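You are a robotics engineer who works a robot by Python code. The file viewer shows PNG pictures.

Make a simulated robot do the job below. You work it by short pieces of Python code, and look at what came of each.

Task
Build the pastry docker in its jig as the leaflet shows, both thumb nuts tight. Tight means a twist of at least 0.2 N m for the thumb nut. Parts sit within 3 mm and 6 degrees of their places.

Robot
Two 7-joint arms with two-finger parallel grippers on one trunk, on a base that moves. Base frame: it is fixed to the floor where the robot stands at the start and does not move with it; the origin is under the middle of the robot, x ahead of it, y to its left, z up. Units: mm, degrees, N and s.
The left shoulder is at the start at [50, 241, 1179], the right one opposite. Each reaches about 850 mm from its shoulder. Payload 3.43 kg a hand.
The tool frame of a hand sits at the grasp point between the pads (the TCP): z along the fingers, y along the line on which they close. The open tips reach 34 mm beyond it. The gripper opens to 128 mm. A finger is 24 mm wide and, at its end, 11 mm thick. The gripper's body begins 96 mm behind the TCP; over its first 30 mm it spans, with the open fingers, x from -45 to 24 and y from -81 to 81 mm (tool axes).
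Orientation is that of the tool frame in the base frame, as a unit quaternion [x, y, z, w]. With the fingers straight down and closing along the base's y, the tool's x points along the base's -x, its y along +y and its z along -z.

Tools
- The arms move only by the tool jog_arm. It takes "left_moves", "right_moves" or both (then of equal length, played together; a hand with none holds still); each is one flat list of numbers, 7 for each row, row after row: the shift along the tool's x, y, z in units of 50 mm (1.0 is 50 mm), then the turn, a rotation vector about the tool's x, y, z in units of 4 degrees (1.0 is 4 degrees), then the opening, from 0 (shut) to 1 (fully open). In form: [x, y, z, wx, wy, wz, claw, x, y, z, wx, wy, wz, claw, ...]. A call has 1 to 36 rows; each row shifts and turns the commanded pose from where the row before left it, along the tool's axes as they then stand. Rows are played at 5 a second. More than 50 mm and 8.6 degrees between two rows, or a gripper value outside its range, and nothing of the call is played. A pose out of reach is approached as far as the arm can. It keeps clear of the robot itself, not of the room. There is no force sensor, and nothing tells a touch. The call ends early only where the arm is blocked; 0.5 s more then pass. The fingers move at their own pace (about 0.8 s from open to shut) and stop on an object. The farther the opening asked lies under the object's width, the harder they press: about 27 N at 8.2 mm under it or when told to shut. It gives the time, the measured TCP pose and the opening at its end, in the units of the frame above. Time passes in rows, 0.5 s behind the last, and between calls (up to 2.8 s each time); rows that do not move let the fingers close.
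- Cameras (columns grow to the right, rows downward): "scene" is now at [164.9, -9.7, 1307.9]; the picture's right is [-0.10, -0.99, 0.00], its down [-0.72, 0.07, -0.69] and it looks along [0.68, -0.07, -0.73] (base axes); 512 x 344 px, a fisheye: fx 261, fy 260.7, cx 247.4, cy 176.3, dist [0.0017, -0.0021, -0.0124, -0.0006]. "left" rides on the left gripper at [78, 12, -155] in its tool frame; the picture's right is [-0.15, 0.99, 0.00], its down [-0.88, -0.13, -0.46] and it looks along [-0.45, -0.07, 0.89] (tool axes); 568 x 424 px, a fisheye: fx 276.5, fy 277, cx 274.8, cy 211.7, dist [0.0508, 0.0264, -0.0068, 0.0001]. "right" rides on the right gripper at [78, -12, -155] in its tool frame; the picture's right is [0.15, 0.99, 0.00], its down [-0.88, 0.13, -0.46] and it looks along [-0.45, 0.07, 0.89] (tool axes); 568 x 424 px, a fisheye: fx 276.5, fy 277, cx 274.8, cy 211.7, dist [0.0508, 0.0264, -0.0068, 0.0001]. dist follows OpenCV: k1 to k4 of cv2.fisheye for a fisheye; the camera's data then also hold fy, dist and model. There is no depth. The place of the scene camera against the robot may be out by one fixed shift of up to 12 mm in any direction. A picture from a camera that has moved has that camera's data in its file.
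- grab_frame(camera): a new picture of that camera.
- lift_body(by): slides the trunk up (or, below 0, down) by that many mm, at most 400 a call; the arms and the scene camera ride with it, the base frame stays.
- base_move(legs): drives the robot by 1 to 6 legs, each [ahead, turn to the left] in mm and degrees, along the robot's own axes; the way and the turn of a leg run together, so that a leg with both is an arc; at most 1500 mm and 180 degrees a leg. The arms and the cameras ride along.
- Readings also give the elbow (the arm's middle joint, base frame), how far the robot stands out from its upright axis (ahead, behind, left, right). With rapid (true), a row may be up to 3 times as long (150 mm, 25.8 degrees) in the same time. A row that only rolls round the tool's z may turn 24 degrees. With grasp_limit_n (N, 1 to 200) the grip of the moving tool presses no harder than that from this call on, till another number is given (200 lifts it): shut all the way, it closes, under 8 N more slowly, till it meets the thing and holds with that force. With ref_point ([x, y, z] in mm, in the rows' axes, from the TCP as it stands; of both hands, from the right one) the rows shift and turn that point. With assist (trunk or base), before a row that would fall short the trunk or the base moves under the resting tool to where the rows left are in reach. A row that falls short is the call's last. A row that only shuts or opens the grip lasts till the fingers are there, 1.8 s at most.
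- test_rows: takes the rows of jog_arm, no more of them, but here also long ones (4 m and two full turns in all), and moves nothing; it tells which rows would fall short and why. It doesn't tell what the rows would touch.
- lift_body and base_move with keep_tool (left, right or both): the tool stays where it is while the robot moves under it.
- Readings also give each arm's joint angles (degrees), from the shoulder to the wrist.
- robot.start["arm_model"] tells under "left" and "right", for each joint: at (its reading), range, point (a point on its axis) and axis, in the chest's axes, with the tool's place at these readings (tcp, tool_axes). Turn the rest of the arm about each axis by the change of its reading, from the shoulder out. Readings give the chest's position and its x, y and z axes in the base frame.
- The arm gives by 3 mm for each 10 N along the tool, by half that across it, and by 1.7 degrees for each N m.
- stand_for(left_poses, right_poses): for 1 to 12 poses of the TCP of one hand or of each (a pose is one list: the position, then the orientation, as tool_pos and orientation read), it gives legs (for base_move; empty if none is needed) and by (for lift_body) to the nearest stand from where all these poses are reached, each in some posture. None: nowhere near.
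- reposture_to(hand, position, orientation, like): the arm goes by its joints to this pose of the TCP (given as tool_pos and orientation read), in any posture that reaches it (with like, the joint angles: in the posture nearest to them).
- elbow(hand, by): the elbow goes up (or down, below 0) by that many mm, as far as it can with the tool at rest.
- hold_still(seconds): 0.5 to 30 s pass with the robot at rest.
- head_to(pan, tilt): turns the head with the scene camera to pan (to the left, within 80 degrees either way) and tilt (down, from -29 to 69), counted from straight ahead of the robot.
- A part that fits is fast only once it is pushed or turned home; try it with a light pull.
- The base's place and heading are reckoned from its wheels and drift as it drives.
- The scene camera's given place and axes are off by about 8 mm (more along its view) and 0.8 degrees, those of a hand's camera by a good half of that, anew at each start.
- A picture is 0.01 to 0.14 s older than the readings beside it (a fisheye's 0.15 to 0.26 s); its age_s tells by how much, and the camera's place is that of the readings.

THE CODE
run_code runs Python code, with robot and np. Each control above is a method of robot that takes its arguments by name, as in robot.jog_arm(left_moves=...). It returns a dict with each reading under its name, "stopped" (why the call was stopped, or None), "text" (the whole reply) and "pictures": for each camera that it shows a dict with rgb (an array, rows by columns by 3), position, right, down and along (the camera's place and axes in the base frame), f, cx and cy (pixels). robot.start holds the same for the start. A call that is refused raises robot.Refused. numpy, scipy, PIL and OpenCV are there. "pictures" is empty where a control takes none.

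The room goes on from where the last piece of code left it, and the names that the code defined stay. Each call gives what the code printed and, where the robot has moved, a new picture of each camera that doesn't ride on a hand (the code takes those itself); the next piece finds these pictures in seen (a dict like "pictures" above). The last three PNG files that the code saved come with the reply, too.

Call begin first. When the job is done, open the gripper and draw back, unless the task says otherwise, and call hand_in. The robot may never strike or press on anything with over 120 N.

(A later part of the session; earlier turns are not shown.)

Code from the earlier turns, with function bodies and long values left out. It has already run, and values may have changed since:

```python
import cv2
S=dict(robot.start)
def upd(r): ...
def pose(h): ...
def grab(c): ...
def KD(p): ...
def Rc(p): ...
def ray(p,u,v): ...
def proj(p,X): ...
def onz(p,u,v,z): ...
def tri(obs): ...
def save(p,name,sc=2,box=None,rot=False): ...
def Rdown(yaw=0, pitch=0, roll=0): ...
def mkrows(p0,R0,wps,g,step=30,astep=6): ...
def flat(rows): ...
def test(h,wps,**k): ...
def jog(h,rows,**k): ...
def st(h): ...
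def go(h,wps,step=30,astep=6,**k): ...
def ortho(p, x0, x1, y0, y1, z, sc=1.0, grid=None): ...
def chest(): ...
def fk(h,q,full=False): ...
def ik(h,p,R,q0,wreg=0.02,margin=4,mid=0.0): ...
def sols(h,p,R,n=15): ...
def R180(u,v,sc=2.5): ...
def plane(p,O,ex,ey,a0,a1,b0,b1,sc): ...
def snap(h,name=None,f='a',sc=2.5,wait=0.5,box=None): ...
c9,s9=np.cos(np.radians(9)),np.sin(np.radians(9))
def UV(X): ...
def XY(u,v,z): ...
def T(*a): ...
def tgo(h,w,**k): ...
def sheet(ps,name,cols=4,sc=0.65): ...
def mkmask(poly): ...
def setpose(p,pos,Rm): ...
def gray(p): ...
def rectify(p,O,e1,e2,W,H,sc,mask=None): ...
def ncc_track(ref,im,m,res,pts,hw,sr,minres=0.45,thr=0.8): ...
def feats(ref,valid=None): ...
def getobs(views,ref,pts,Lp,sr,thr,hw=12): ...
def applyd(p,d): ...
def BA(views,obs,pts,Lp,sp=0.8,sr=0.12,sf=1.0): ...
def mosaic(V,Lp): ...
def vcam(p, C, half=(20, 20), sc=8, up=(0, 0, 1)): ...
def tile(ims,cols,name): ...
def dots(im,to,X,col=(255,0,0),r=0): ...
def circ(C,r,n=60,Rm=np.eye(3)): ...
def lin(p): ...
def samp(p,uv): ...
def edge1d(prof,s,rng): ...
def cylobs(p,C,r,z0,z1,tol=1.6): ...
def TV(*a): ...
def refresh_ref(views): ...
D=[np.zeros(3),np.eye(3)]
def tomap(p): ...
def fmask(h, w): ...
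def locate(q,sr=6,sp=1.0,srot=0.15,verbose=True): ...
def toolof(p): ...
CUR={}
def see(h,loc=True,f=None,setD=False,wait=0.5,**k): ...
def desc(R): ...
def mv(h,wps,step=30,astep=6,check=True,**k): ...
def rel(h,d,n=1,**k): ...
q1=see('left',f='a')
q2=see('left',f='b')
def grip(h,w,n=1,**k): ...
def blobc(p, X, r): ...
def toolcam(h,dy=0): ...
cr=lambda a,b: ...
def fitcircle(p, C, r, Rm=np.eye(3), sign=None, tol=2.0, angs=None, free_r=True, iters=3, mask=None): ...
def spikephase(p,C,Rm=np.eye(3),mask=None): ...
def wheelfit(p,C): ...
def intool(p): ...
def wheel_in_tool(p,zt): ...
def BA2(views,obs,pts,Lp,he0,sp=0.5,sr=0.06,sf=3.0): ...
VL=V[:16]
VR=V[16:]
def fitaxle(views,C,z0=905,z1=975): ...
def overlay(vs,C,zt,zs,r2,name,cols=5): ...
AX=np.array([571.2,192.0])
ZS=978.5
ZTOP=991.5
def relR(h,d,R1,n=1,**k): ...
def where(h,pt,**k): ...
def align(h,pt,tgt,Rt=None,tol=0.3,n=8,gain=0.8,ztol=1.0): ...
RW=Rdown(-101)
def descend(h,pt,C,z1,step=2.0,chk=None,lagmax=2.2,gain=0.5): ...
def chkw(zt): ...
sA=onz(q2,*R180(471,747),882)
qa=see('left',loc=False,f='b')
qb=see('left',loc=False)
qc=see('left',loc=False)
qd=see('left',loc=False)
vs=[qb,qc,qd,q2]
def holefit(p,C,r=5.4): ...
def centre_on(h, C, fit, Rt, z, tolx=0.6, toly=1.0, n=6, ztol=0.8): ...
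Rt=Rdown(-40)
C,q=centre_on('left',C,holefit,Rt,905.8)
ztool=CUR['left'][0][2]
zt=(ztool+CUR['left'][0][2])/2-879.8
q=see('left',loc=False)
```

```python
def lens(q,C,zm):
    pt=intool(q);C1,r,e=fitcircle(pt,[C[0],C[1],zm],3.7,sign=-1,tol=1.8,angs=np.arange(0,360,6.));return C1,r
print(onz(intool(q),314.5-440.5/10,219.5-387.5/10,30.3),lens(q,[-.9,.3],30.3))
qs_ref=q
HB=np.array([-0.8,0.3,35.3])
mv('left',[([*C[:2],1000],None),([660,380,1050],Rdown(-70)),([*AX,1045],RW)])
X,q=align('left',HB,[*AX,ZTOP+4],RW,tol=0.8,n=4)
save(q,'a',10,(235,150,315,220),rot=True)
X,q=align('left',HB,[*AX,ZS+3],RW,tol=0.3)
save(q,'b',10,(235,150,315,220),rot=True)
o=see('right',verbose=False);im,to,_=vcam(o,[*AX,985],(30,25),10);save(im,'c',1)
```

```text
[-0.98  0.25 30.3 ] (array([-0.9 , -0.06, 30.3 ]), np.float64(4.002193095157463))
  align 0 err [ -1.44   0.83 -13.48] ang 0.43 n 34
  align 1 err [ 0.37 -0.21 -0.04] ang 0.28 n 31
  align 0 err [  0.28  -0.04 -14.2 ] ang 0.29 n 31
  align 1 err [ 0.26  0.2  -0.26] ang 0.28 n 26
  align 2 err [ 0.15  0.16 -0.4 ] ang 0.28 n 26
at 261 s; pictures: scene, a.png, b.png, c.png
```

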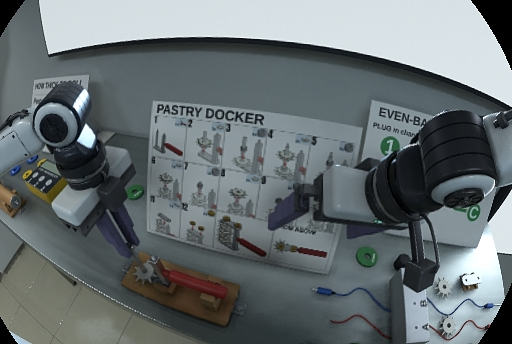

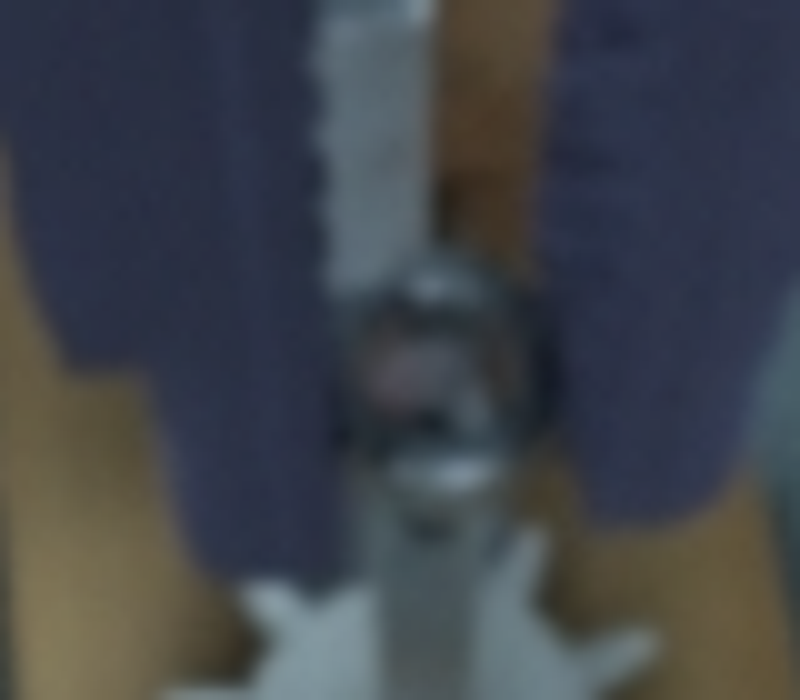

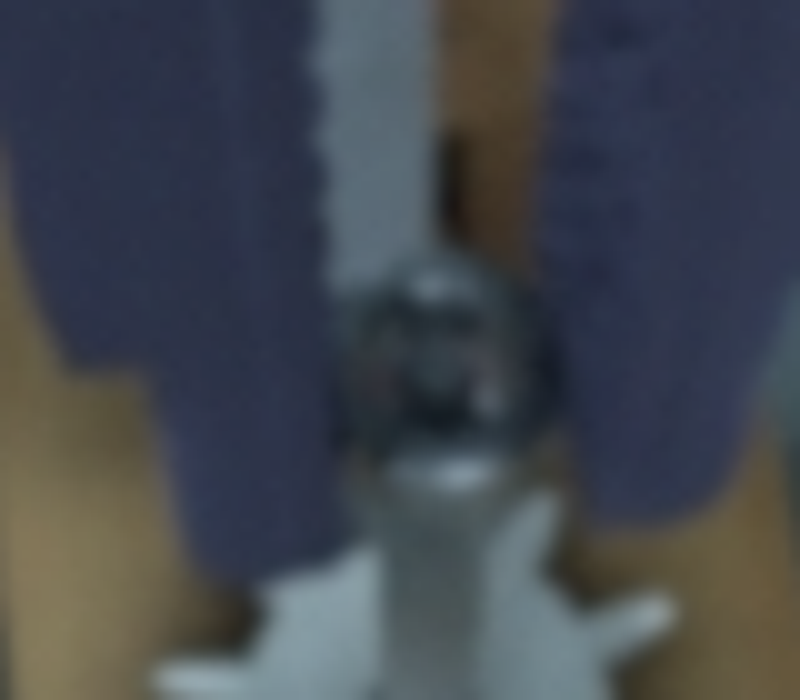

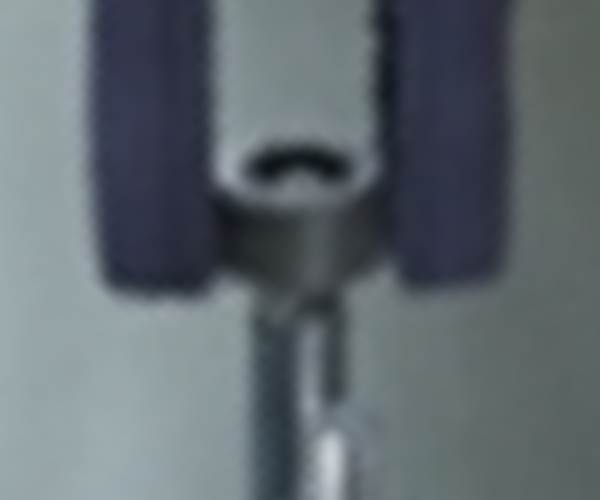

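```python
X,q,lag=descend('left',HB,AX,ZS-7,step=2.5)
o=see('right',verbose=False);im,to,_=vcam(o,[*AX,980],(30,25),8);save(np.hstack([im,cv2.resize(q['rgb'][150:220,235:315][::-1,::-1],(457,400),interpolation=cv2.INTER_CUBIC)]),'a',1)
```

```text
cmd 979.4 at [ -0.2   -0.22 979.86] n 26  16.7
  cmd 976.9 at [ -0.14   0.4  977.19] n 25  16.7
  cmd 974.4 at [  0.02   0.29 974.55] n 25  16.7
  cmd 971.9 at [ -0.09   0.22 972.46] n 25  16.7
  cmd 971.5 at [ -0.05   0.25 972.56] n 25  16.7
at 266 s; pictures: scene, a.png
```

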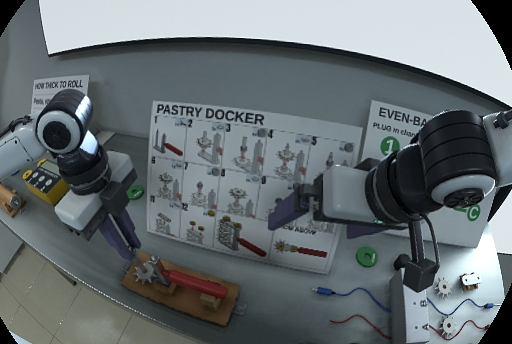

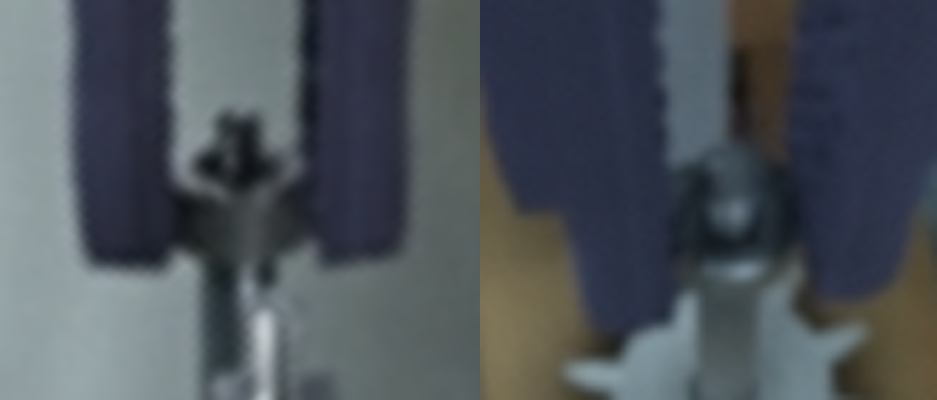

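```python
X,q,lag=descend('left',HB,AX,901,step=12,lagmax=3)
if not lag: X,q,lag=descend('left',HB,AX,893,step=1.5,lagmax=1.6)
save(q,'a',6,(200,130,350,240),rot=True)
if X[2]<900:
    rel('left',[0,0,lag]);print(grip('left',30,3));q=see('left',verbose=False)
    mv('left',[([*AX,1045],None)],step=20);q=see('left');save(q,'b',5,(200,110,350,240),rot=True)
```

```text
cmd 960.6 at [ -0.59  -0.41 960.43] n 23  16.7
  cmd 948.6 at [  0.18  -0.89 947.39] n 22  16.6
  cmd 936.6 at [  0.1    0.44 936.09] n 21  16.1
  cmd 924.6 at [ -0.09  -0.26 924.21] n 18  16.1
  cmd 912.6 at [  0.46  -0.16 911.34] n 15  16.1
  cmd 901.0 at [ -0.51  -0.04 900.58] n 13  16.1
  cmd 899.1 at [ -0.54  -0.04 899.67] n 13  16.1
  cmd 897.6 at [  0.47  -0.07 897.51] n 13  16.1
  cmd 896.1 at [ -0.08   0.02 896.18] n 13  16.1
  cmd 894.6 at [  0.09  -0.14 895.9 ] n 13  16.1
  cmd 893.1 at [  0.15  -0.17 895.86] n 13  16.1
LAG
30.3
locate n 36 err 0.05 tip shift [-0.97  1.23  0.77] sd [0.09 0.12 0.12] rot [-0.04 -0.09  0.05]
at 284 s; pictures: scene, a.png, b.png
```

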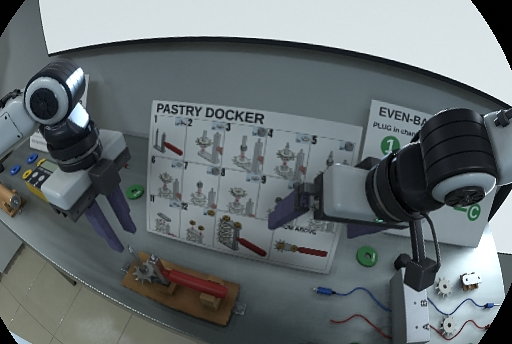

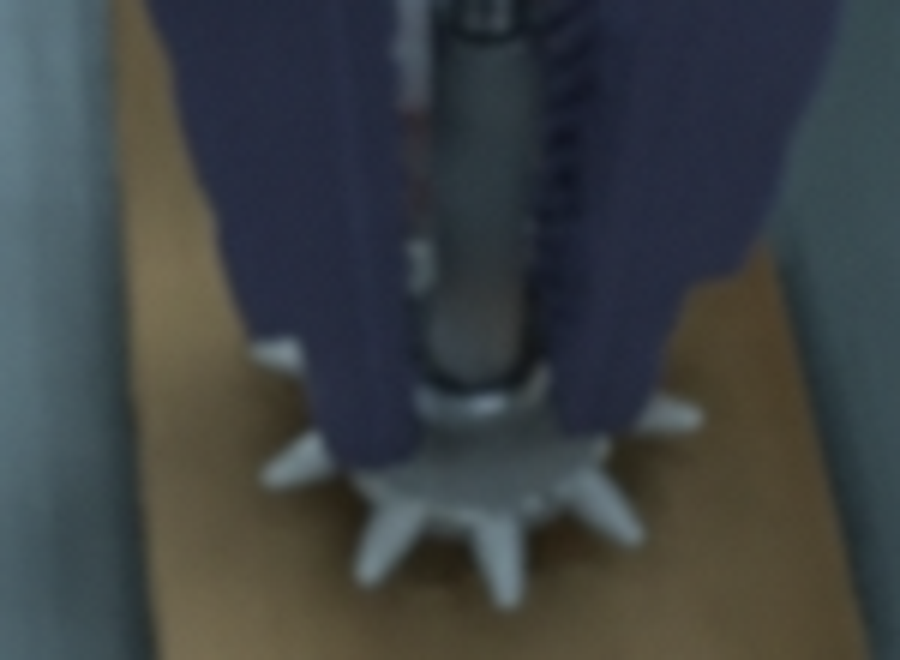

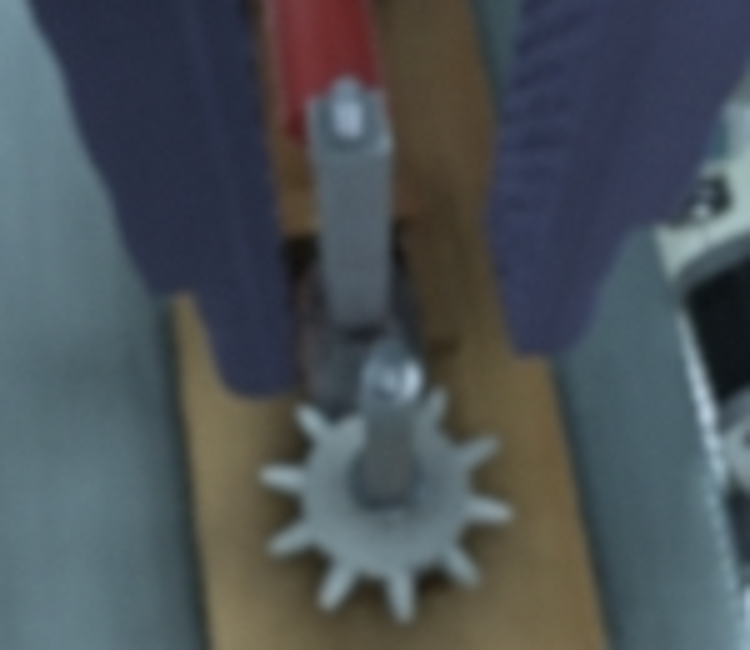

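```python
def wallview(p,v0):
    # project on the vertical plane v=v0: right = +u, up = z
    sc=1.0;A,B=np.meshgrid(np.arange(-50,650,1/sc),np.arange(1250,450,-1/sc))
    W=np.stack([A*c9+v0*s9,-A*s9+v0*c9,B],-1);uv=proj(p,W).astype(np.float32);im=cv2.remap(p['rgb'],uv[...,0],uv[...,1],cv2.INTER_CUBIC)
    for u in range(0,650,50): cv2.line(im,(u+50,0),(u+50,800),(255,255,0) if u%100==0 else (120,120,0),1);cv2.putText(im,str(u),(u+52,12),0,.4,(255,0,0),1)
    for z in (830,870,1000,700,600): cv2.line(im,(0,1250-z),(700,1250-z),(255,0,0),1)
    return im
save(VR[4],'a',1.6,rot=True)
print(UV([198.3,-33.9,0]), UV(onz(VL[1],*R180(500,971),870)),UV(onz(VL[1],*R180(1200,863),870)))
save(np.hstack([wallview(VL[6],0),wallview(VL[7],0)]),'b',1)
```

```text
[201.16  -2.46   0.  ] [457.16 413.61 870.  ] [438.39  85.11 870.  ]
at 284 s; pictures: a.png, b.png
```

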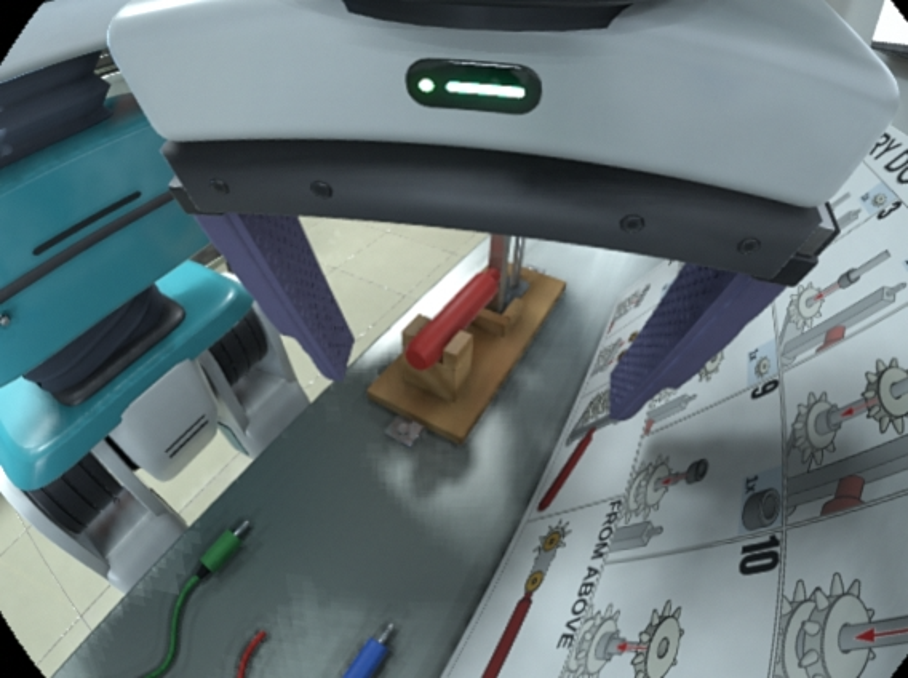

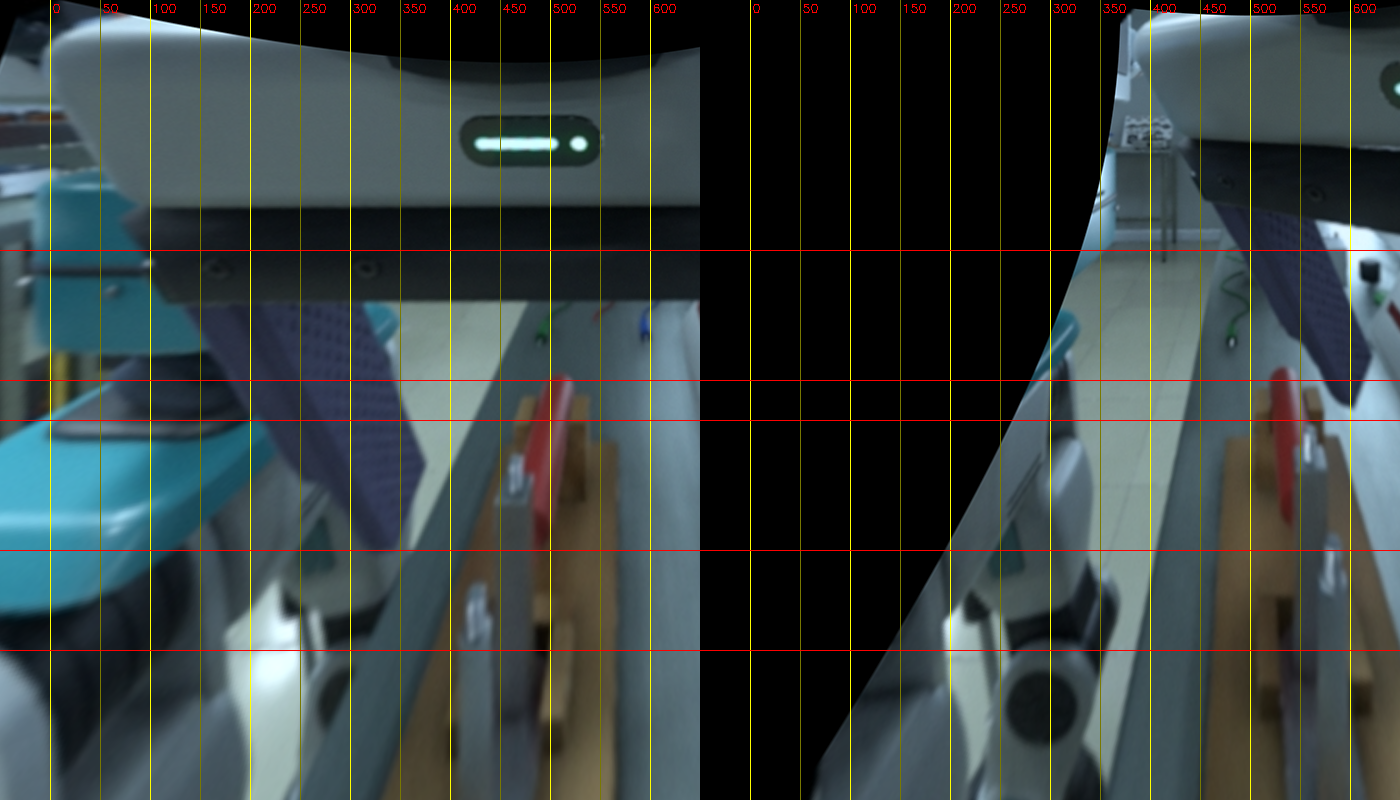

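```python
save(np.hstack([VR[3]['rgb'][::-1,::-1][100:424,0:250],VR[4]['rgb'][::-1,::-1][100:424,0:250]]),'a',3)
for v,pp in((VR[4],[(100,640),(300,420)]),):
    for a,b in pp: print(UV(onz(v,567.5-(a+.5)/1.6,423.5-(b+.5)/1.6,870)))
```

```text
[ 443.75 -174.43  870.  ]
[446.76  44.35 870.  ]
at 284 s; pictures: a.png
```

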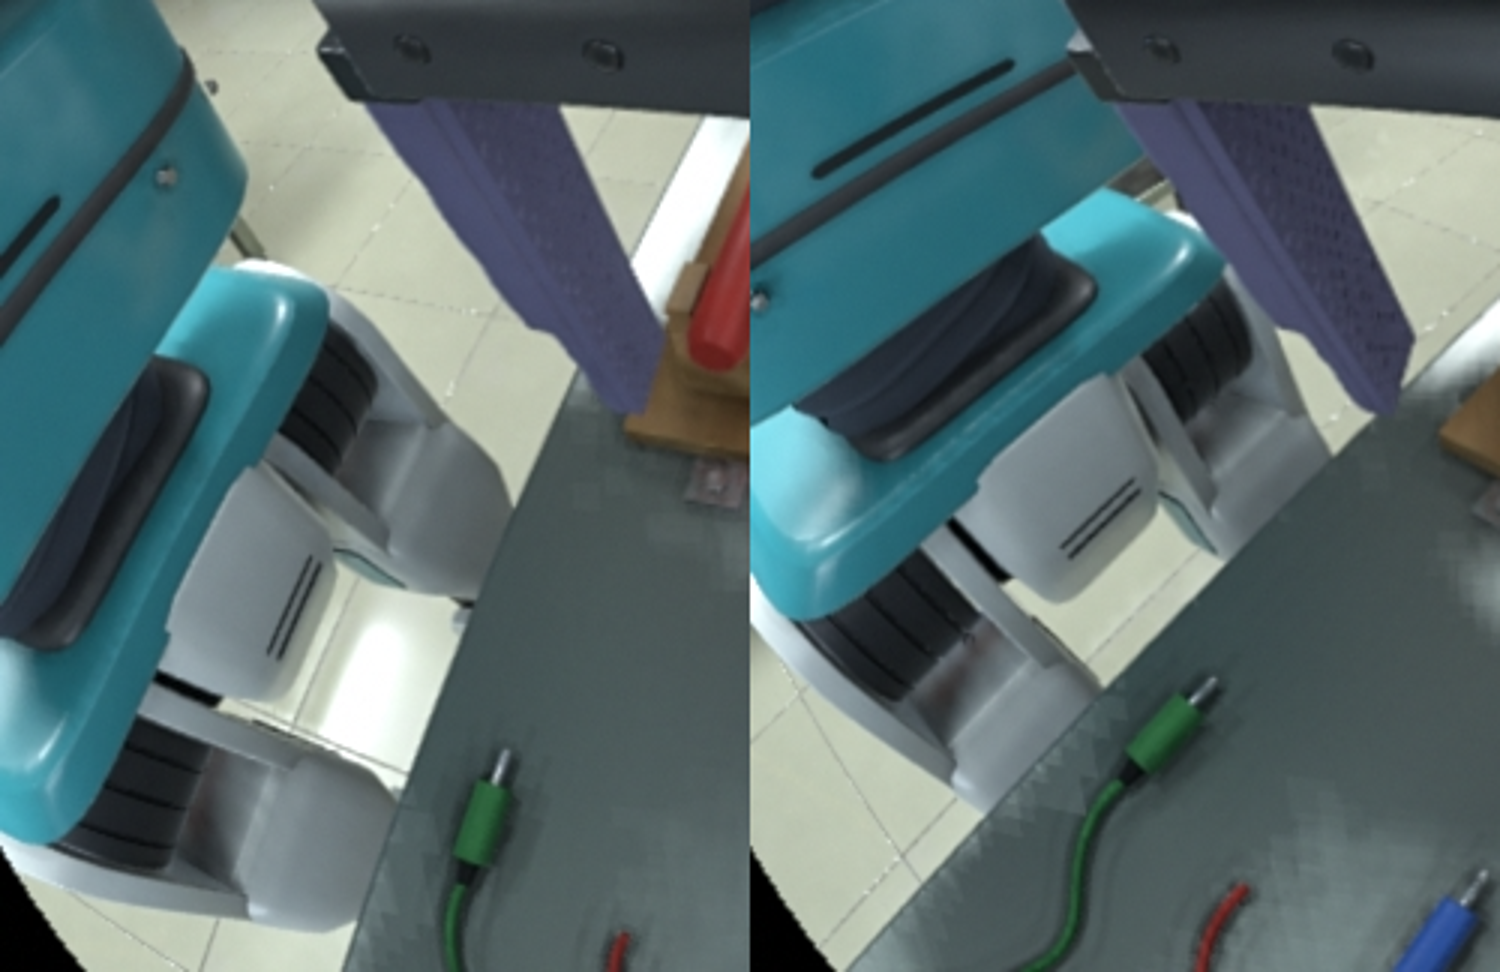

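```python
g=lambda a,b:(567.5-(a+.5)/3,423.5-100-(b+.5)/3)
for n,a,b in [('slit1',(270,650),(313,547)),('slit2',(312,557),(384,481)),('chest slit',(55,200),(260,65)),('notch',(167,632),(225,490)),('notch2',(250,467),(365,373))]:
    X,e=tri([(VR[3],*g(*a)),(VR[4],*g(*b))]);print(n,UV(X)-[201,-2,0],e)
def standfor(l=None,r=None):
    k={}
    if l: k['left_poses']=[list(map(float,p))+list(map(float,R.as_quat())) for p,R in l]
    if r: k['right_poses']=[list(map(float,p))+list(map(float,R.as_quat())) for p,R in r]
    return robot.stand_for(**k)['text']
print(standfor(l=[([955,30,906],Rdown(-9))]))
print(standfor(l=[([965,495,906],Rdown(-9))]))
```

```text
slit1 [ 69.27 -25.77 767.2 ] [array([ 0.1, -0.2]), array([-0.2,  0.1])]
slit2 [ 67.18  34.33 763.7 ] [array([-0.,  0.]), array([ 0., -0.])]
chest slit [ 126.17   45.89 1045.06] [array([ 0., -0.]), array([-0.,  0.])]
notch [ 56.67 -43.49 833.04] [array([ 0.4, -0.5]), array([-0.5,  0.3])]
notch2 [ 64.82  54.51 838.94] [array([-1.4,  1.1]), array([ 1.6, -0.5])]
legs: [[0.0, -90.0], [-75.0, 0.0], [0.0, 30.0]]
by: -100.0
legs: [[0.0, 78.7], [382.4, 0.0], [0.0, -93.7]]
by: 0.0
at 284 s; pictures: scene
```

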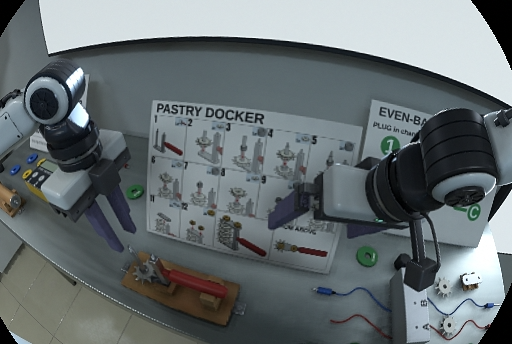

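```python
q=see('right',verbose=False)
mv('right',[(XY(600,-200,1130),Rdown(-9,25)),(XY(560,-420,1180),Rdown(-9,25))]);st('right')
mv('left',[(XY(560,450,1060),Rdown(-50))]);st('left')
r=upd(robot.base_move(legs=[[110,0]]));print(S['robot x, y, heading'],UV([*S['robot x, y, heading'][:2],0]),S['chest position'],S['trunk travel left (down, up)'])
q=see('left',f='a',setD=True,sr=12,sp=5,srot=0.5)
```

```text
right pos [ 488.8 -502.6 1179.2] x [-0.895, 0.138, -0.425] z [0.42, -0.061, -0.905] w 128.0 q [148.2, 94.4, -109.1, 123.7, 96.1, -102.7, 30.0] elb [163.2, -584.5, 1219.3] t 288.1
left pos [ 623.4  355.1 1058.6] x [-0.642, 0.767, -0.003] z [-0.003, -0.005, -1.0] w 30.3 q [72.5, 87.2, -59.1, 110.7, 94.4, -102.8, -17.1] elb [368.8, 498.3, 1229.3] t 290.4
[308.0, -49.0, -9.1] [311.87  -0.21   0.  ] [307.6, -48.7, 1226.6] [-398.0, 3.0]
locate: too few 0
at 292 s; pictures: scene, a.png
```

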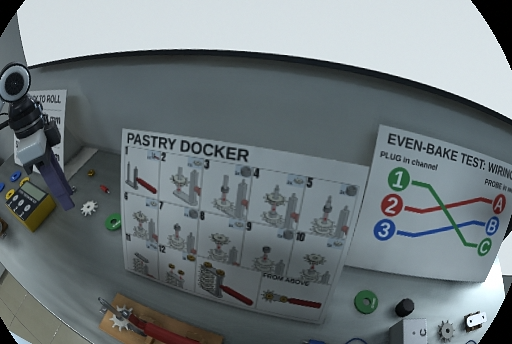

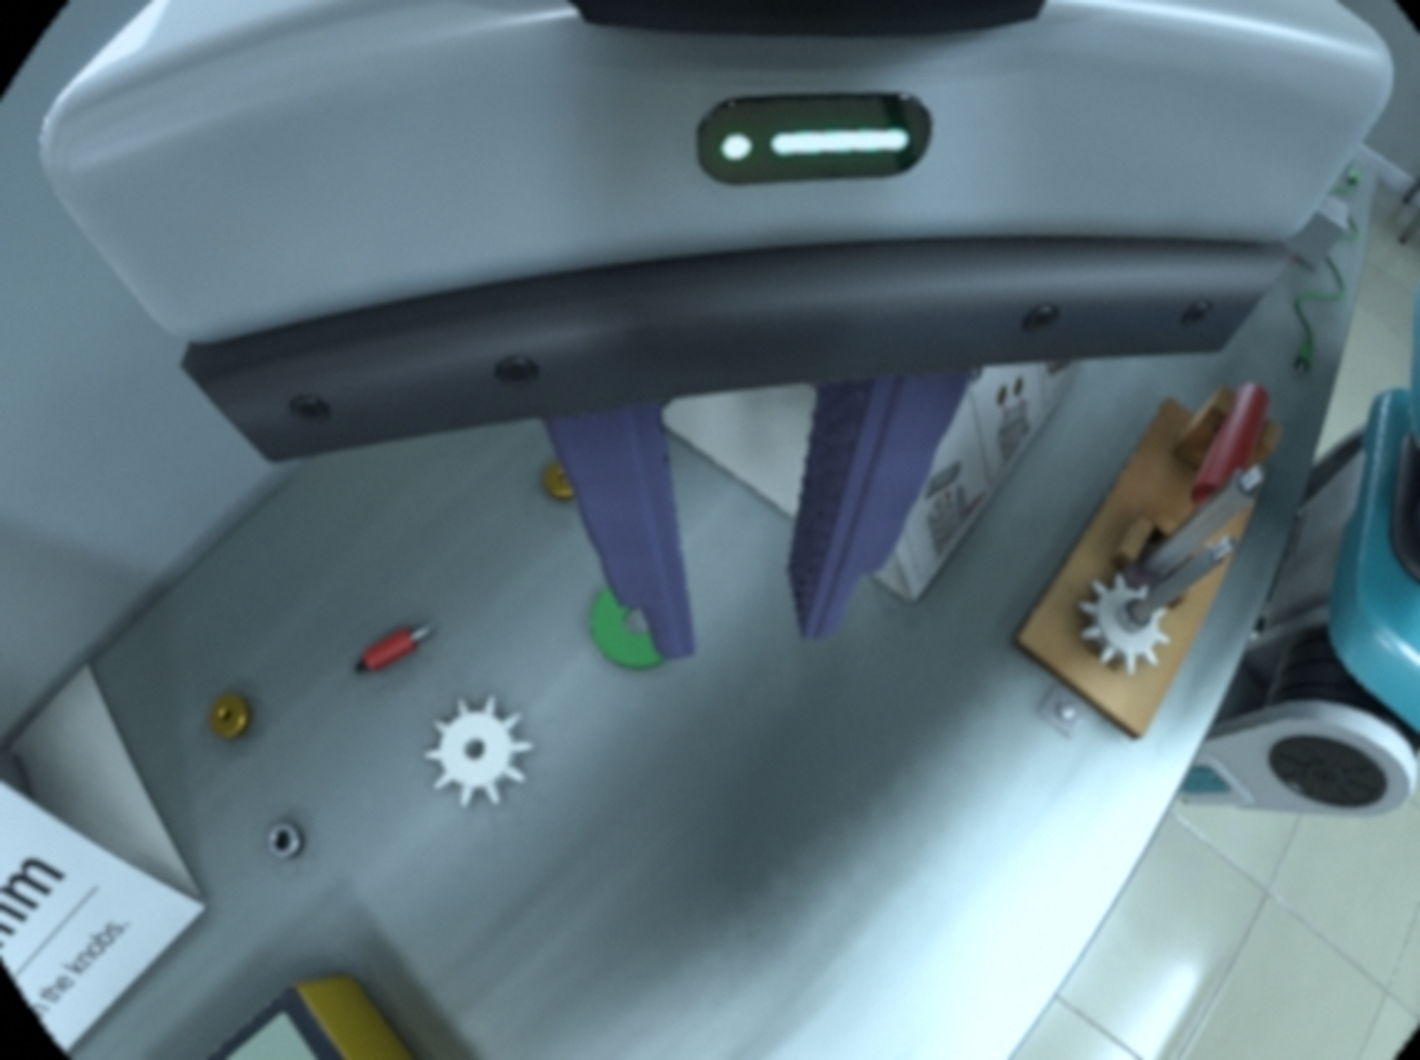

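```python
LP={}
for n,u,v,z in [('wB',475,748,880),('sB',283,840,880),('nut1',227,716,879),('nut2',560,481,879),('signcorner',203,908,872),('signfoot',90,662,872),('red',390,650,875),('green',635,625,876)]:
    LP[n]=onz(q,*R180(u,v),z);print(n,LP[n],UV(LP[n]))
qsurv=q
def pick_wheel(h,C,yawpref,zpick=905.3,pitchf=None):
    C=np.array([C[0],C[1],879.8])
    q=see(h,loc=False);f=wheelfit(q,C);C=f[0];f=wheelfit(q,C);C=f[0];ph=f[2]
    yaw=ph+36*np.round((yawpref-ph)/36);print('wheel',f,'yaw',yaw)
    Rt=Rdown(yaw) if pitchf is None else pitchf(yaw)
    grip(h,72,4)
    mv(h,[([*C[:2],925],Rt)],step=15)
    C,q=centre_on(h,C,wheelfit,Rt,920,1.2,1.5,ztol=2)
    ph2=wheelfit(q,C)[2];dy=(ph2-yaw+18)%36-18;print('phase diff',dy)
    C,q=centre_on(h,C,wheelfit,Rt,zpick,0.7,1.5,n=7)
    z0=CUR[h][0][2]
    w=grip(h,0,4,grasp_limit_n=15)
    q=see(h,loc=False);zt=(z0+CUR[h][0][2])/2-879.8;print('width',w,'zt',zt,wheel_in_tool(q,zt))
    mv(h,[(CUR[h][0]+[0,0,30],None)],step=10)
    q=see(h,loc=False);f=wheel_in_tool(q,zt);print(f,S[h+'_grip_width'])
    return (f[0]+f[3])/2+[0,0,10],zt,q
mv('left',[([*LP['wB'][:2],1030],Rdown(-40)),([*LP['wB'][:2],960],Rdown(-40))])
HB,zt,q=pick_wheel('left',LP['wB'],-40)
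save(q,'a',6,(200,130,350,240),rot=True)
```

```text
wB [834.76 423.   880.  ] [758.31 548.37 880.  ]
sB [893.63 526.13 880.  ] [800.32 659.45 880.  ]
nut1 [971.84 500.09 879.  ] [881.64 645.97 879.  ]
nut2 [891.31 274.09 879.  ] [837.46 410.15 879.  ]
signcorner [915.67 591.77 872.  ] [811.83 727.73 872.  ]
signfoot [1100.96  549.66  872.  ] [1001.42  715.12  872.  ]
red [912.26 409.73 875.  ] [836.93 547.4  875.  ]
green [803.61 323.17 876.  ] [743.16 444.9  876.  ]
wheel (array([834.51, 424.04, 879.8 ]), np.float64(5.227555721583715), np.float64(3.404968674655554), array([834.57, 424.07, 879.8 ]), np.float64(19.330053598523453)) yaw -32.59503132534444
  centre 0 part [833.87 423.48 879.8 ] err tool [-0.29  0.3 ] dz -4.98 yaw -32.36 z [-0.0049, 0.0029]
  centre 1 part [834.9  423.67 879.8 ] err tool [ 0.06 -0.29] dz -0.81 yaw -32.39 z [-0.0038, 0.0037]
phase diff 0.10728354749265634
  centre 0 part [834.87 423.63 879.8 ] err tool [ 0.09 -0.36] dz -15.61 yaw -32.38 z [-0.0037, 0.0037]
  centre 1 part [835.92 424.57 879.8 ] err tool [0.28 1.15] dz 0.84 yaw -32.47 z [-0.0025, 0.0041]
  centre 2 part [835.08 425.04 879.8 ] err tool [ 0.24 -0.49] dz -0.81 yaw -32.39 z [-0.0035, 0.004]
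  centre 3 part [835.27 423.93 879.8 ] err tool [-0.27  0.38] dz 0.51 yaw -32.37 z [-0.0043, 0.0034]
width 54.7 zt 24.992228251722963 (array([-0.59,  0.11, 24.99]), np.float64(5.4172045255542685), np.float64(-0.16382483919198876), array([-0.54,  0.05, 24.99]), np.float64(19.28505713989191))
(array([-0.55,  0.2 , 24.99]), np.float64(5.447447085988734), np.float64(-0.05986272303155715), array([-0.68,  0.17, 24.99]), np.float64(19.109201033623464)) 54.7
at 306 s; pictures: scene, a.png
```

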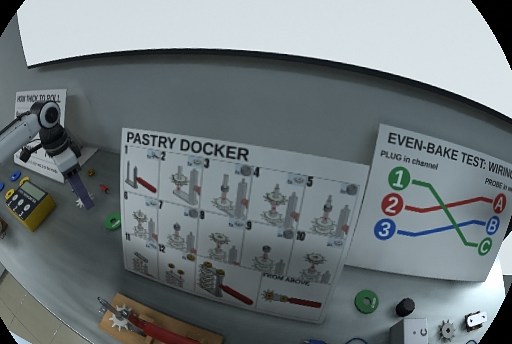

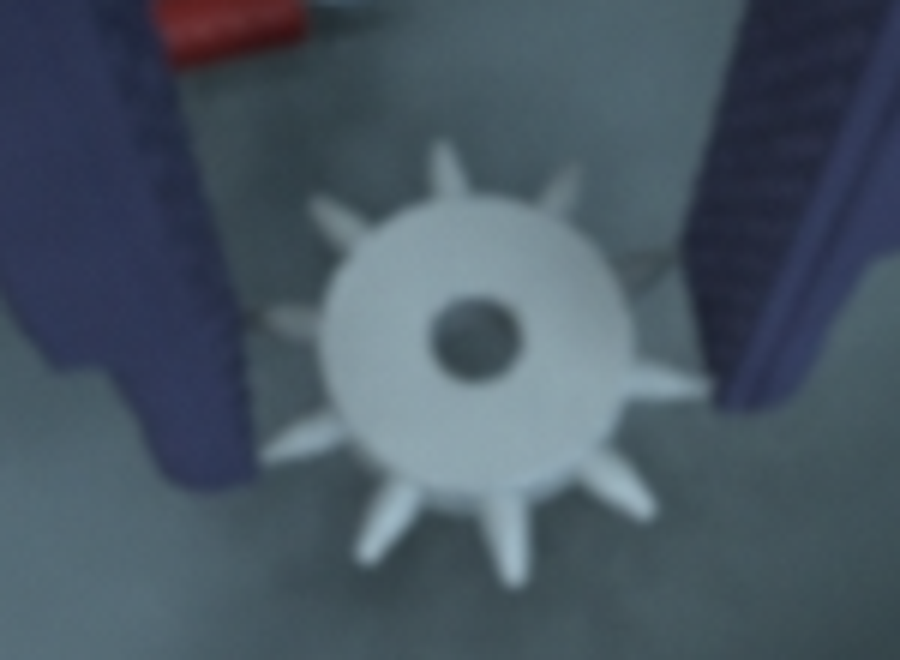

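```python
def base(legs):
    r=upd(robot.base_move(legs=legs));b=S['robot x, y, heading'];print('base',b,UV(D[1]@[b[0],b[1],0]+D[0]),S['chest position'][2]);return r
def crop(q,sc=5): return cv2.resize(q['rgb'][130:240,200:350][::-1,::-1],None,fx=sc,fy=sc,interpolation=cv2.INTER_CUBIC)
def thread_on(h,HB,Rt,chk=None):
    q=see(h,setD=True,sr=12,sp=4,srot=0.4)
    if q['n']<10: raise RuntimeError('no fix')
    X,q=align(h,HB,[*AX,ZTOP+5],Rt,tol=0.8,n=5);a=crop(q)
    X,q=align(h,HB,[*AX,ZS+3],Rt,tol=0.33,n=10);b=crop(q)
    X,q,lag=descend(h,HB,AX,ZS-7,step=2.4,chk=chk)
    save(np.hstack([b,crop(q)]),'a',1);return lag
def seat(h,HB,zs,wopen,chk=None):
    X,q,lag=descend(h,HB,AX,zs+4.5,step=12,lagmax=3,chk=chk)
    if not lag: X,q,lag=descend(h,HB,AX,zs-3.5,step=1.5,lagmax=1.6,chk=chk)
    a=crop(q);print('stopped at',X[2])
    if X[2]<zs+2.5:
        rel(h,[0,0,lag]);print(grip(h,wopen,4));q=see(h,verbose=False)
        mv(h,[([*CUR[h][0][:2],1048],None)],step=20);q=see(h)
    save(np.hstack([a,crop(q)]),'b',1);return X[2],q
mv('left',[([*LP['wB'][:2],1000],None),(XY(670,470,1060),Rdown(-60))])
base([[-110,0]])
q=see('left',loc=False)
mv('left',[([*AX,1050],RW)])
lag=thread_on('left',HB,RW,chkw(zt))
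```

```text
base [198.8, -33.0, -9.1] [201.51  -1.49   0.  ] 1225.4
locate n 34 err 0.06 tip shift [-1.81  1.28 -2.05] sd [0.1  0.16 0.13] rot [ 0.01 -0.01  0.12]
D [-2.32  2.4  -2.04] -0.11
  align 0 err [  0.26   3.29 -21.77] ang 0.34 n 35
  align 1 err [-0.74 -0.64  1.9 ] ang 0.26 n 29
  align 2 err [ 0.26 -0.55  1.51] ang 0.32 n 29
  align 3 err [0.05 0.38 0.44] ang 0.30 n 29
  align 0 err [  0.12   0.41 -14.52] ang 0.30 n 29
  align 1 err [ 1.02 -0.53  0.15] ang 0.26 n 25
  align 2 err [-0.11 -0.45  0.11] ang 0.29 n 25
  align 3 err [-0.06 -0.5   0.1 ] ang 0.29 n 25
  align 4 err [-0.04  0.13  0.23] ang 0.29 n 25
  cmd 978.9 at [ -0.06  -0.07 979.19] n 25 (array([-0.79,  0.31]), np.float64(0.1)) 54.7
  cmd 976.5 at [  0.03  -0.07 976.48] n 24 (array([-0.94,  0.24]), np.float64(0.2)) 54.7
  cmd 974.1 at [ -0.06   0.26 973.78] n 24 (array([-0.99,  0.24]), np.float64(0.2)) 54.7
  cmd 971.7 at [  0.12   0.19 971.24] n 24 (array([-1.08,  0.16]), np.float64(0.2)) 54.7
  cmd 971.5 at [  0.17   0.23 971.37] n 24 (array([-1.05,  0.24]), np.float64(0.2)) 54.7
at 327 s; pictures: scene, a.png
```

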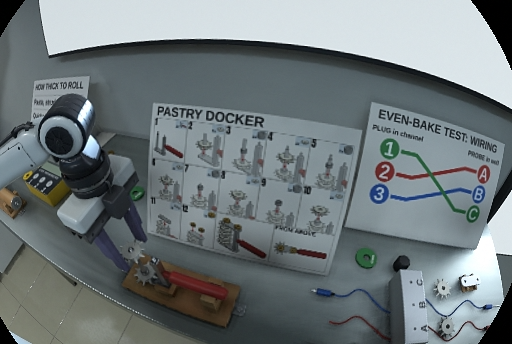

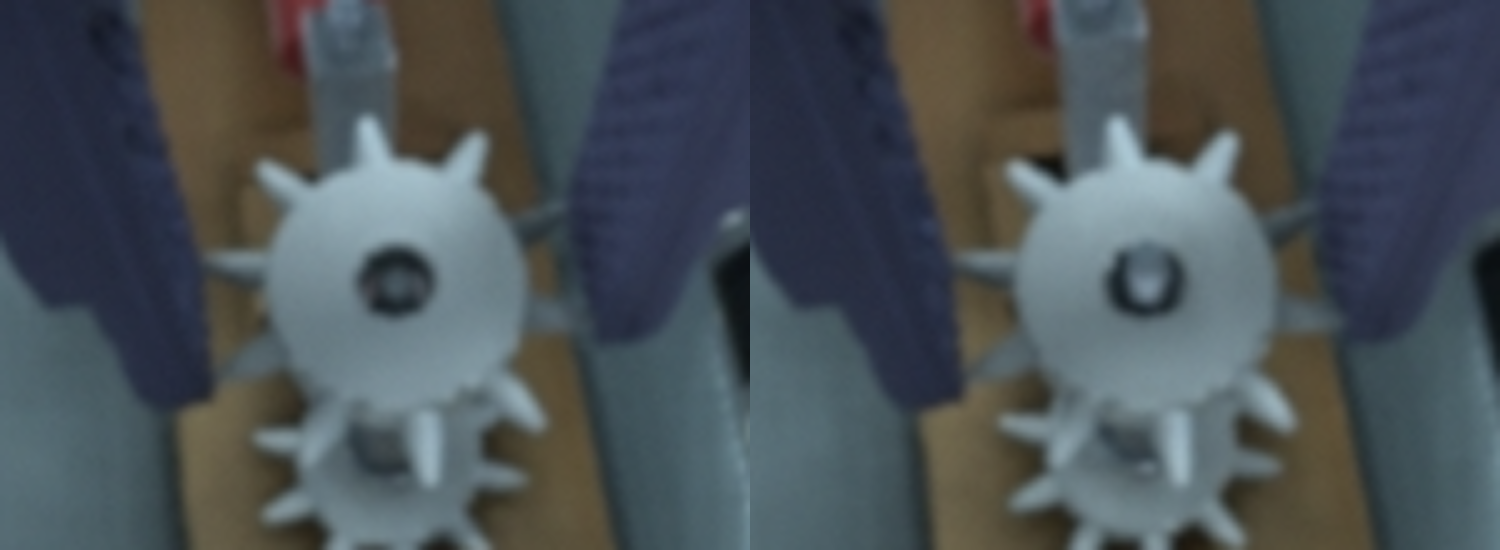

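```python
D[0][2]=0
z,q=seat('left',HB,906,72,chkw(zt))
```

```text
cmd 959.4 at [  0.47   0.15 959.52] n 22 (array([-0.95,  0.18]), np.float64(-0.4)) 54.7
  cmd 947.4 at [  0.31   0.3  947.27] n 21 (array([-1.23,  0.03]), np.float64(0.0)) 54.7
  cmd 935.4 at [  0.57  -0.36 934.82] n 20 (array([-1.14,  0.  ]), np.float64(0.6)) 54.7
  cmd 923.4 at [  0.25  -0.24 923.48] n 17 (array([-1.06, -0.03]), np.float64(-0.6)) 54.7
  cmd 911.4 at [  0.12  -0.34 911.16] n 14 (array([-1.17,  0.14]), np.float64(-0.8)) 54.7
  cmd 910.5 at [  0.15  -0.26 910.16] n 14 (array([-1.16,  0.22]), np.float64(-0.4)) 54.7
  cmd 908.7 at [ -0.53  -0.23 909.17] n 14 (array([-1.29,  0.13]), np.float64(-0.4)) 54.7
  cmd 907.2 at [ -0.5   -0.3  908.07] n 14 (array([-1.06,  0.23]), np.float64(-0.1)) 54.7
  cmd 905.7 at [ -0.61   0.22 906.31] n 14 (array([-1.36,  0.26]), np.float64(-0.1)) 54.7
  cmd 904.2 at [ -0.62   0.11 905.09] n 14 (array([-1.31,  0.28]), np.float64(0.0)) 54.7
  cmd 902.7 at [ -0.55  -0.03 904.91] n 14 (array([-1.49,  0.13]), np.float64(0.0)) 54.7
LAG
stopped at 904.9130781711784
72.1
locate n 29 err 0.05 tip shift [ 0.48 -0.51 -0.73] sd [0.1  0.16 0.14] rot [-0.04  0.02 -0.09]
at 345 s; pictures: scene, b.png
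```

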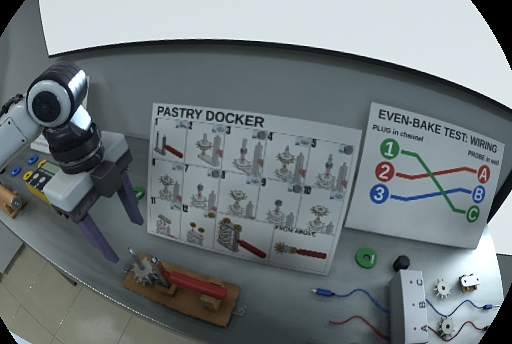

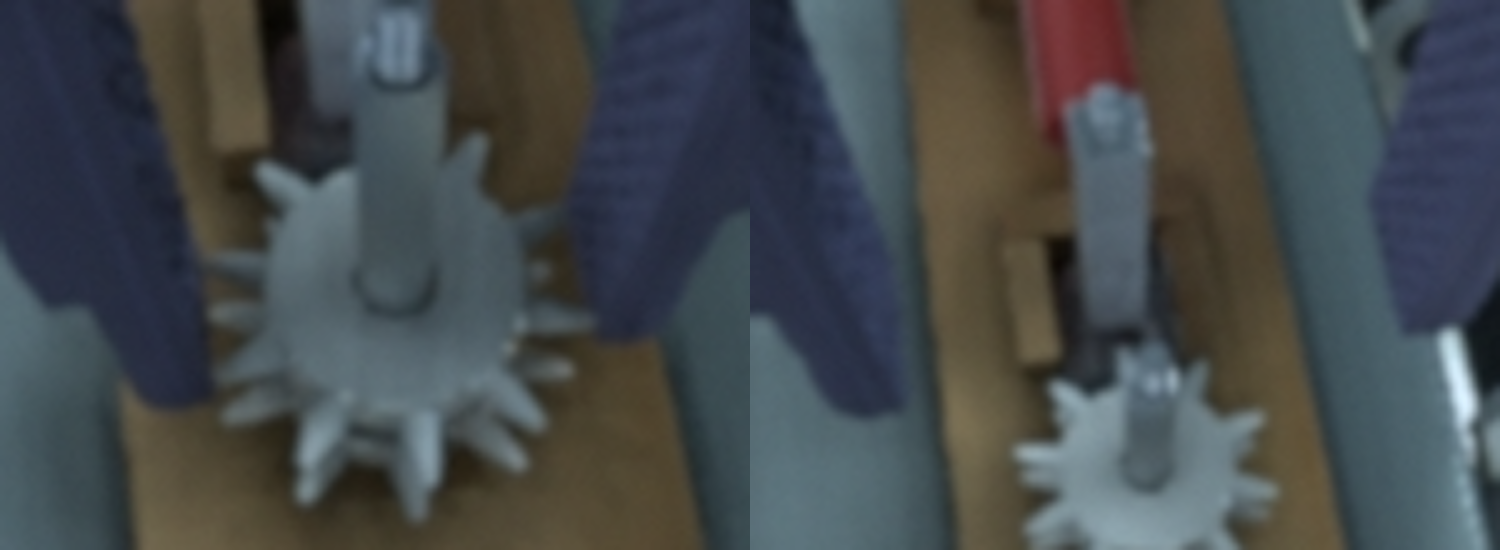

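```python
def tcp_for(C,Rt,clear=0.8,xo=0.0):
    # TCP so that the lowest tip corner is `clear` above the table and the part's middle is at tool x=xo,y=0
    m=Rt.as_matrix();low=min((m@np.array([x,y,34.7]))[2] for x in(-11,11) for y in(-12,12))
    z=870+clear-low
    s=(876-z-m[2,0]*xo)/m[2,2]
    return np.array([*(np.array(C[:2])-m[:2,2]*s-m[:2,0]*xo),z])
def centre2(h,C,fit,Rt,dz,tolx=0.8,toly=1.2,n=6,ztol=0.8,clear=0.8,along=True):
    for i in range(n):
        q=see(h,loc=False);C=fit(q,C)[0];tp,tR=CUR[h];T=tcp_for(C,Rt,clear)+(-Rt.apply([0,0,1])*dz if along else np.array([0,0,dz]));e=T-tp;et=tR.inv().apply(e)
        print('  centre',i,'part',C,'err tool',et,desc(tR))
        if abs(et[0])<tolx and abs(et[1])<toly and abs(e[2])<ztol: break
        if i==n-1: break
        d=e*(0.8 if np.linalg.norm(e)<3 else 1)
        if np.degrees((tR.inv()*Rt).magnitude())>0.5: relR(h,d,Rt,n=max(1,int(np.linalg.norm(d)/8)))
        else: rel(h,d,n=max(1,int(np.linalg.norm(d)/8)))
    return C,q
def grasp_ring(h,C,fit,H=10,force=15,lift=30):
    q0=see(h,loc=False,wait=0);C0=fit(q0,C)[0];t0,R0=CUR[h];a=R0.inv().apply(C0-t0)
    w=grip(h,0,4,grasp_limit_n=force)
    q=see(h,loc=False);C1=fit(q,C0)[0];t1,R1=CUR[h];b=R1.inv().apply(C1-t1)
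    top=np.array([(a[0]+b[0])/2,b[1],(a[2]+b[2])/2]);ax=R1.inv().apply([0,0,-1]);print('width',w,'before',a,'after',b,'axis',ax)
    mv(h,[(t1+[0,0,lift],None)],step=10);q2=see(h,loc=False)
    save(np.hstack([crop(q),crop(q2)]),'a',1);print(S[h+'_grip_width'])
    return top,ax,R1,q2
grip('left',30,4)
mv('left',[(XY(560,450,1060),Rdown(-30))])
base([[110,0]]);q=see('left',loc=False)
C=LP['sB'].copy();C[2]=879.8;Rt=Rdown(33,12)
T=tcp_for(C,Rt);print(T)
mv('left',[(T-Rt.apply([0,0,130]),Rt),(T-Rt.apply([0,0,50]),Rt)]);st('left')
q=see('left',loc=False,f='a');print(holefit(q,C))
```

```text
base [309.1, -48.2, -9.1] [310.17   2.16   0.  ] 1230.9
[888.1  522.54 907.03]
left pos [880.8 518.5 957. ] x [-0.818, -0.535, -0.211] z [0.177, 0.115, -0.977] w 30.1 q [55.7, 72.3, -49.3, 63.4, 71.7, -81.7, 30.0] elb [541.2, 454.1, 1179.8] t 356.7
(array([894.75, 526.62, 879.8 ]), np.float64(5.0973257672019), np.float64(0.11429667992362769))
at 357 s; pictures: scene, a.png
```

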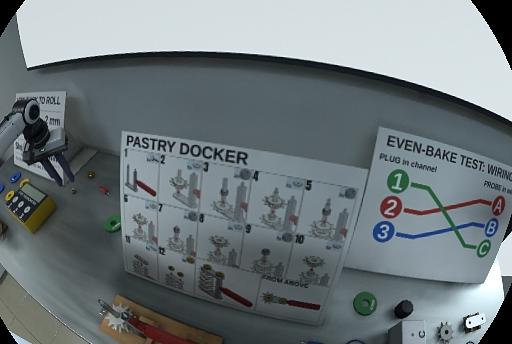

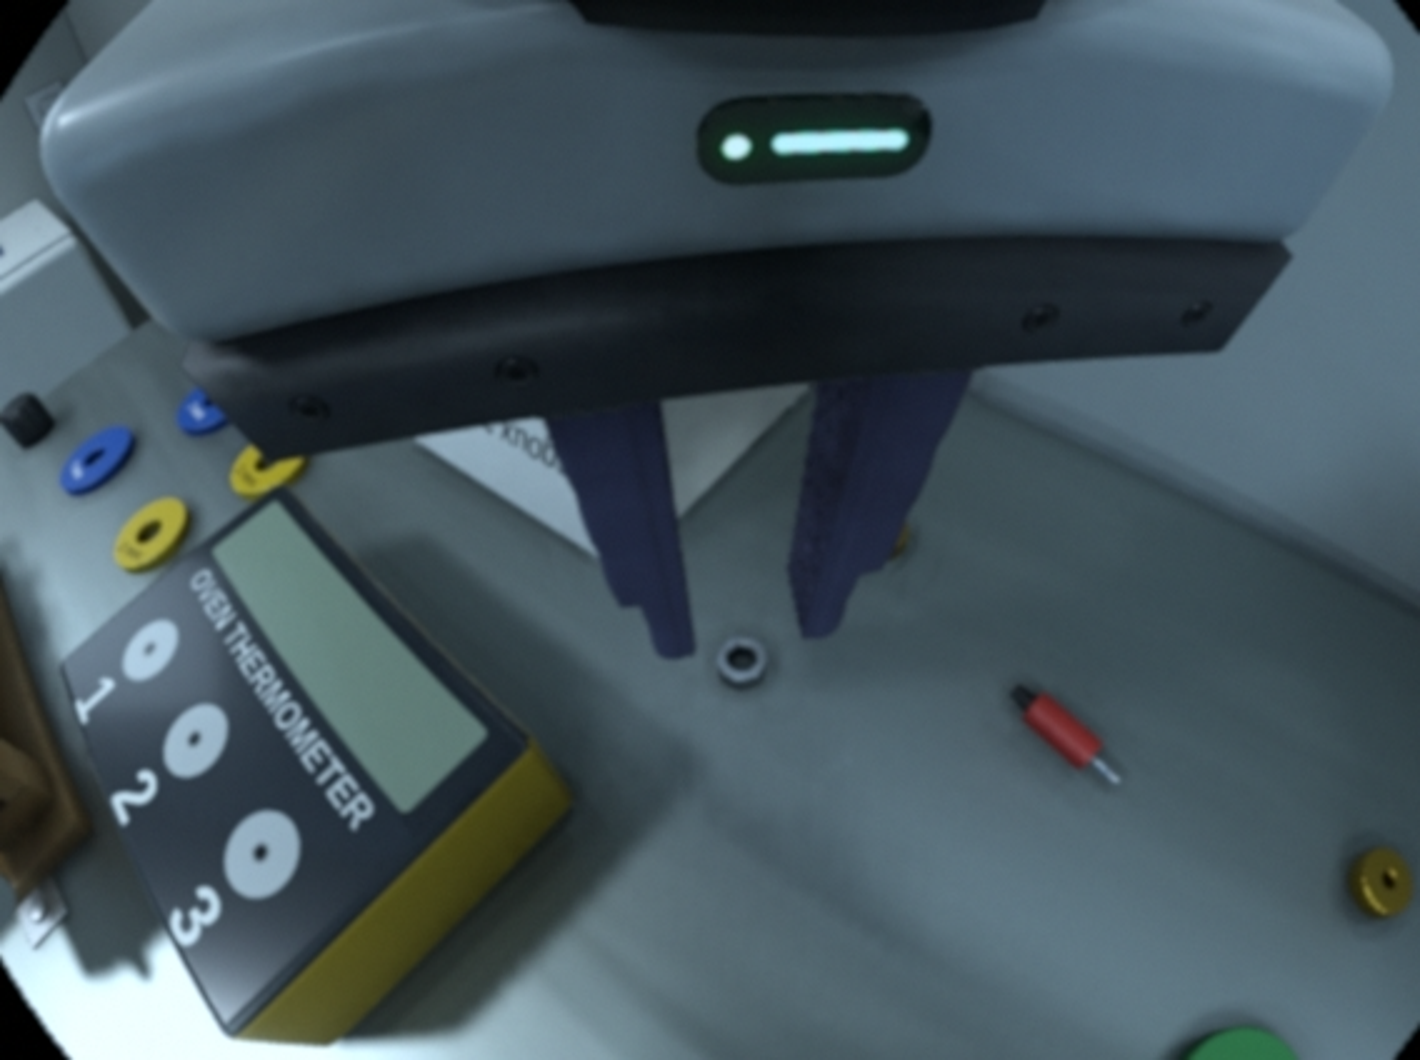

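```python
C=holefit(q,C)[0]
C,q=centre2('left',C,holefit,Rt,15,1.5,1.5,ztol=2)
C,q=centre2('left',C,holefit,Rt,0,clear=0.5)
top,axs,Rg,q=grasp_ring('left',C,holefit)
HB=top+10*axs;print(HB)
```

```text
centre 0 part [894.68 526.66 879.8 ] err tool [ 0.37  0.06 37.23] yaw 33.12 z [0.1761, 0.1155]
  centre 1 part [895.05 526.59 879.8 ] err tool [-0.27 -0.81 -0.61] yaw 33.07 z [0.176, 0.1152]
  centre 0 part [894.8  526.84 879.8 ] err tool [-0.18 -0.35 14.8 ] yaw 33.07 z [0.1762, 0.115]
  centre 1 part [895.52 526.78 879.8 ] err tool [-0.22  0.01  0.37] yaw 33.19 z [0.1762, 0.1166]
width 16.1 before [-0.93 -0.04 28.08] after [-0.86  0.51 28.06] axis [ 0.21 -0.    0.98]
16.1
[ 1.22  0.5  37.85]
at 365 s; pictures: scene, a.png
```

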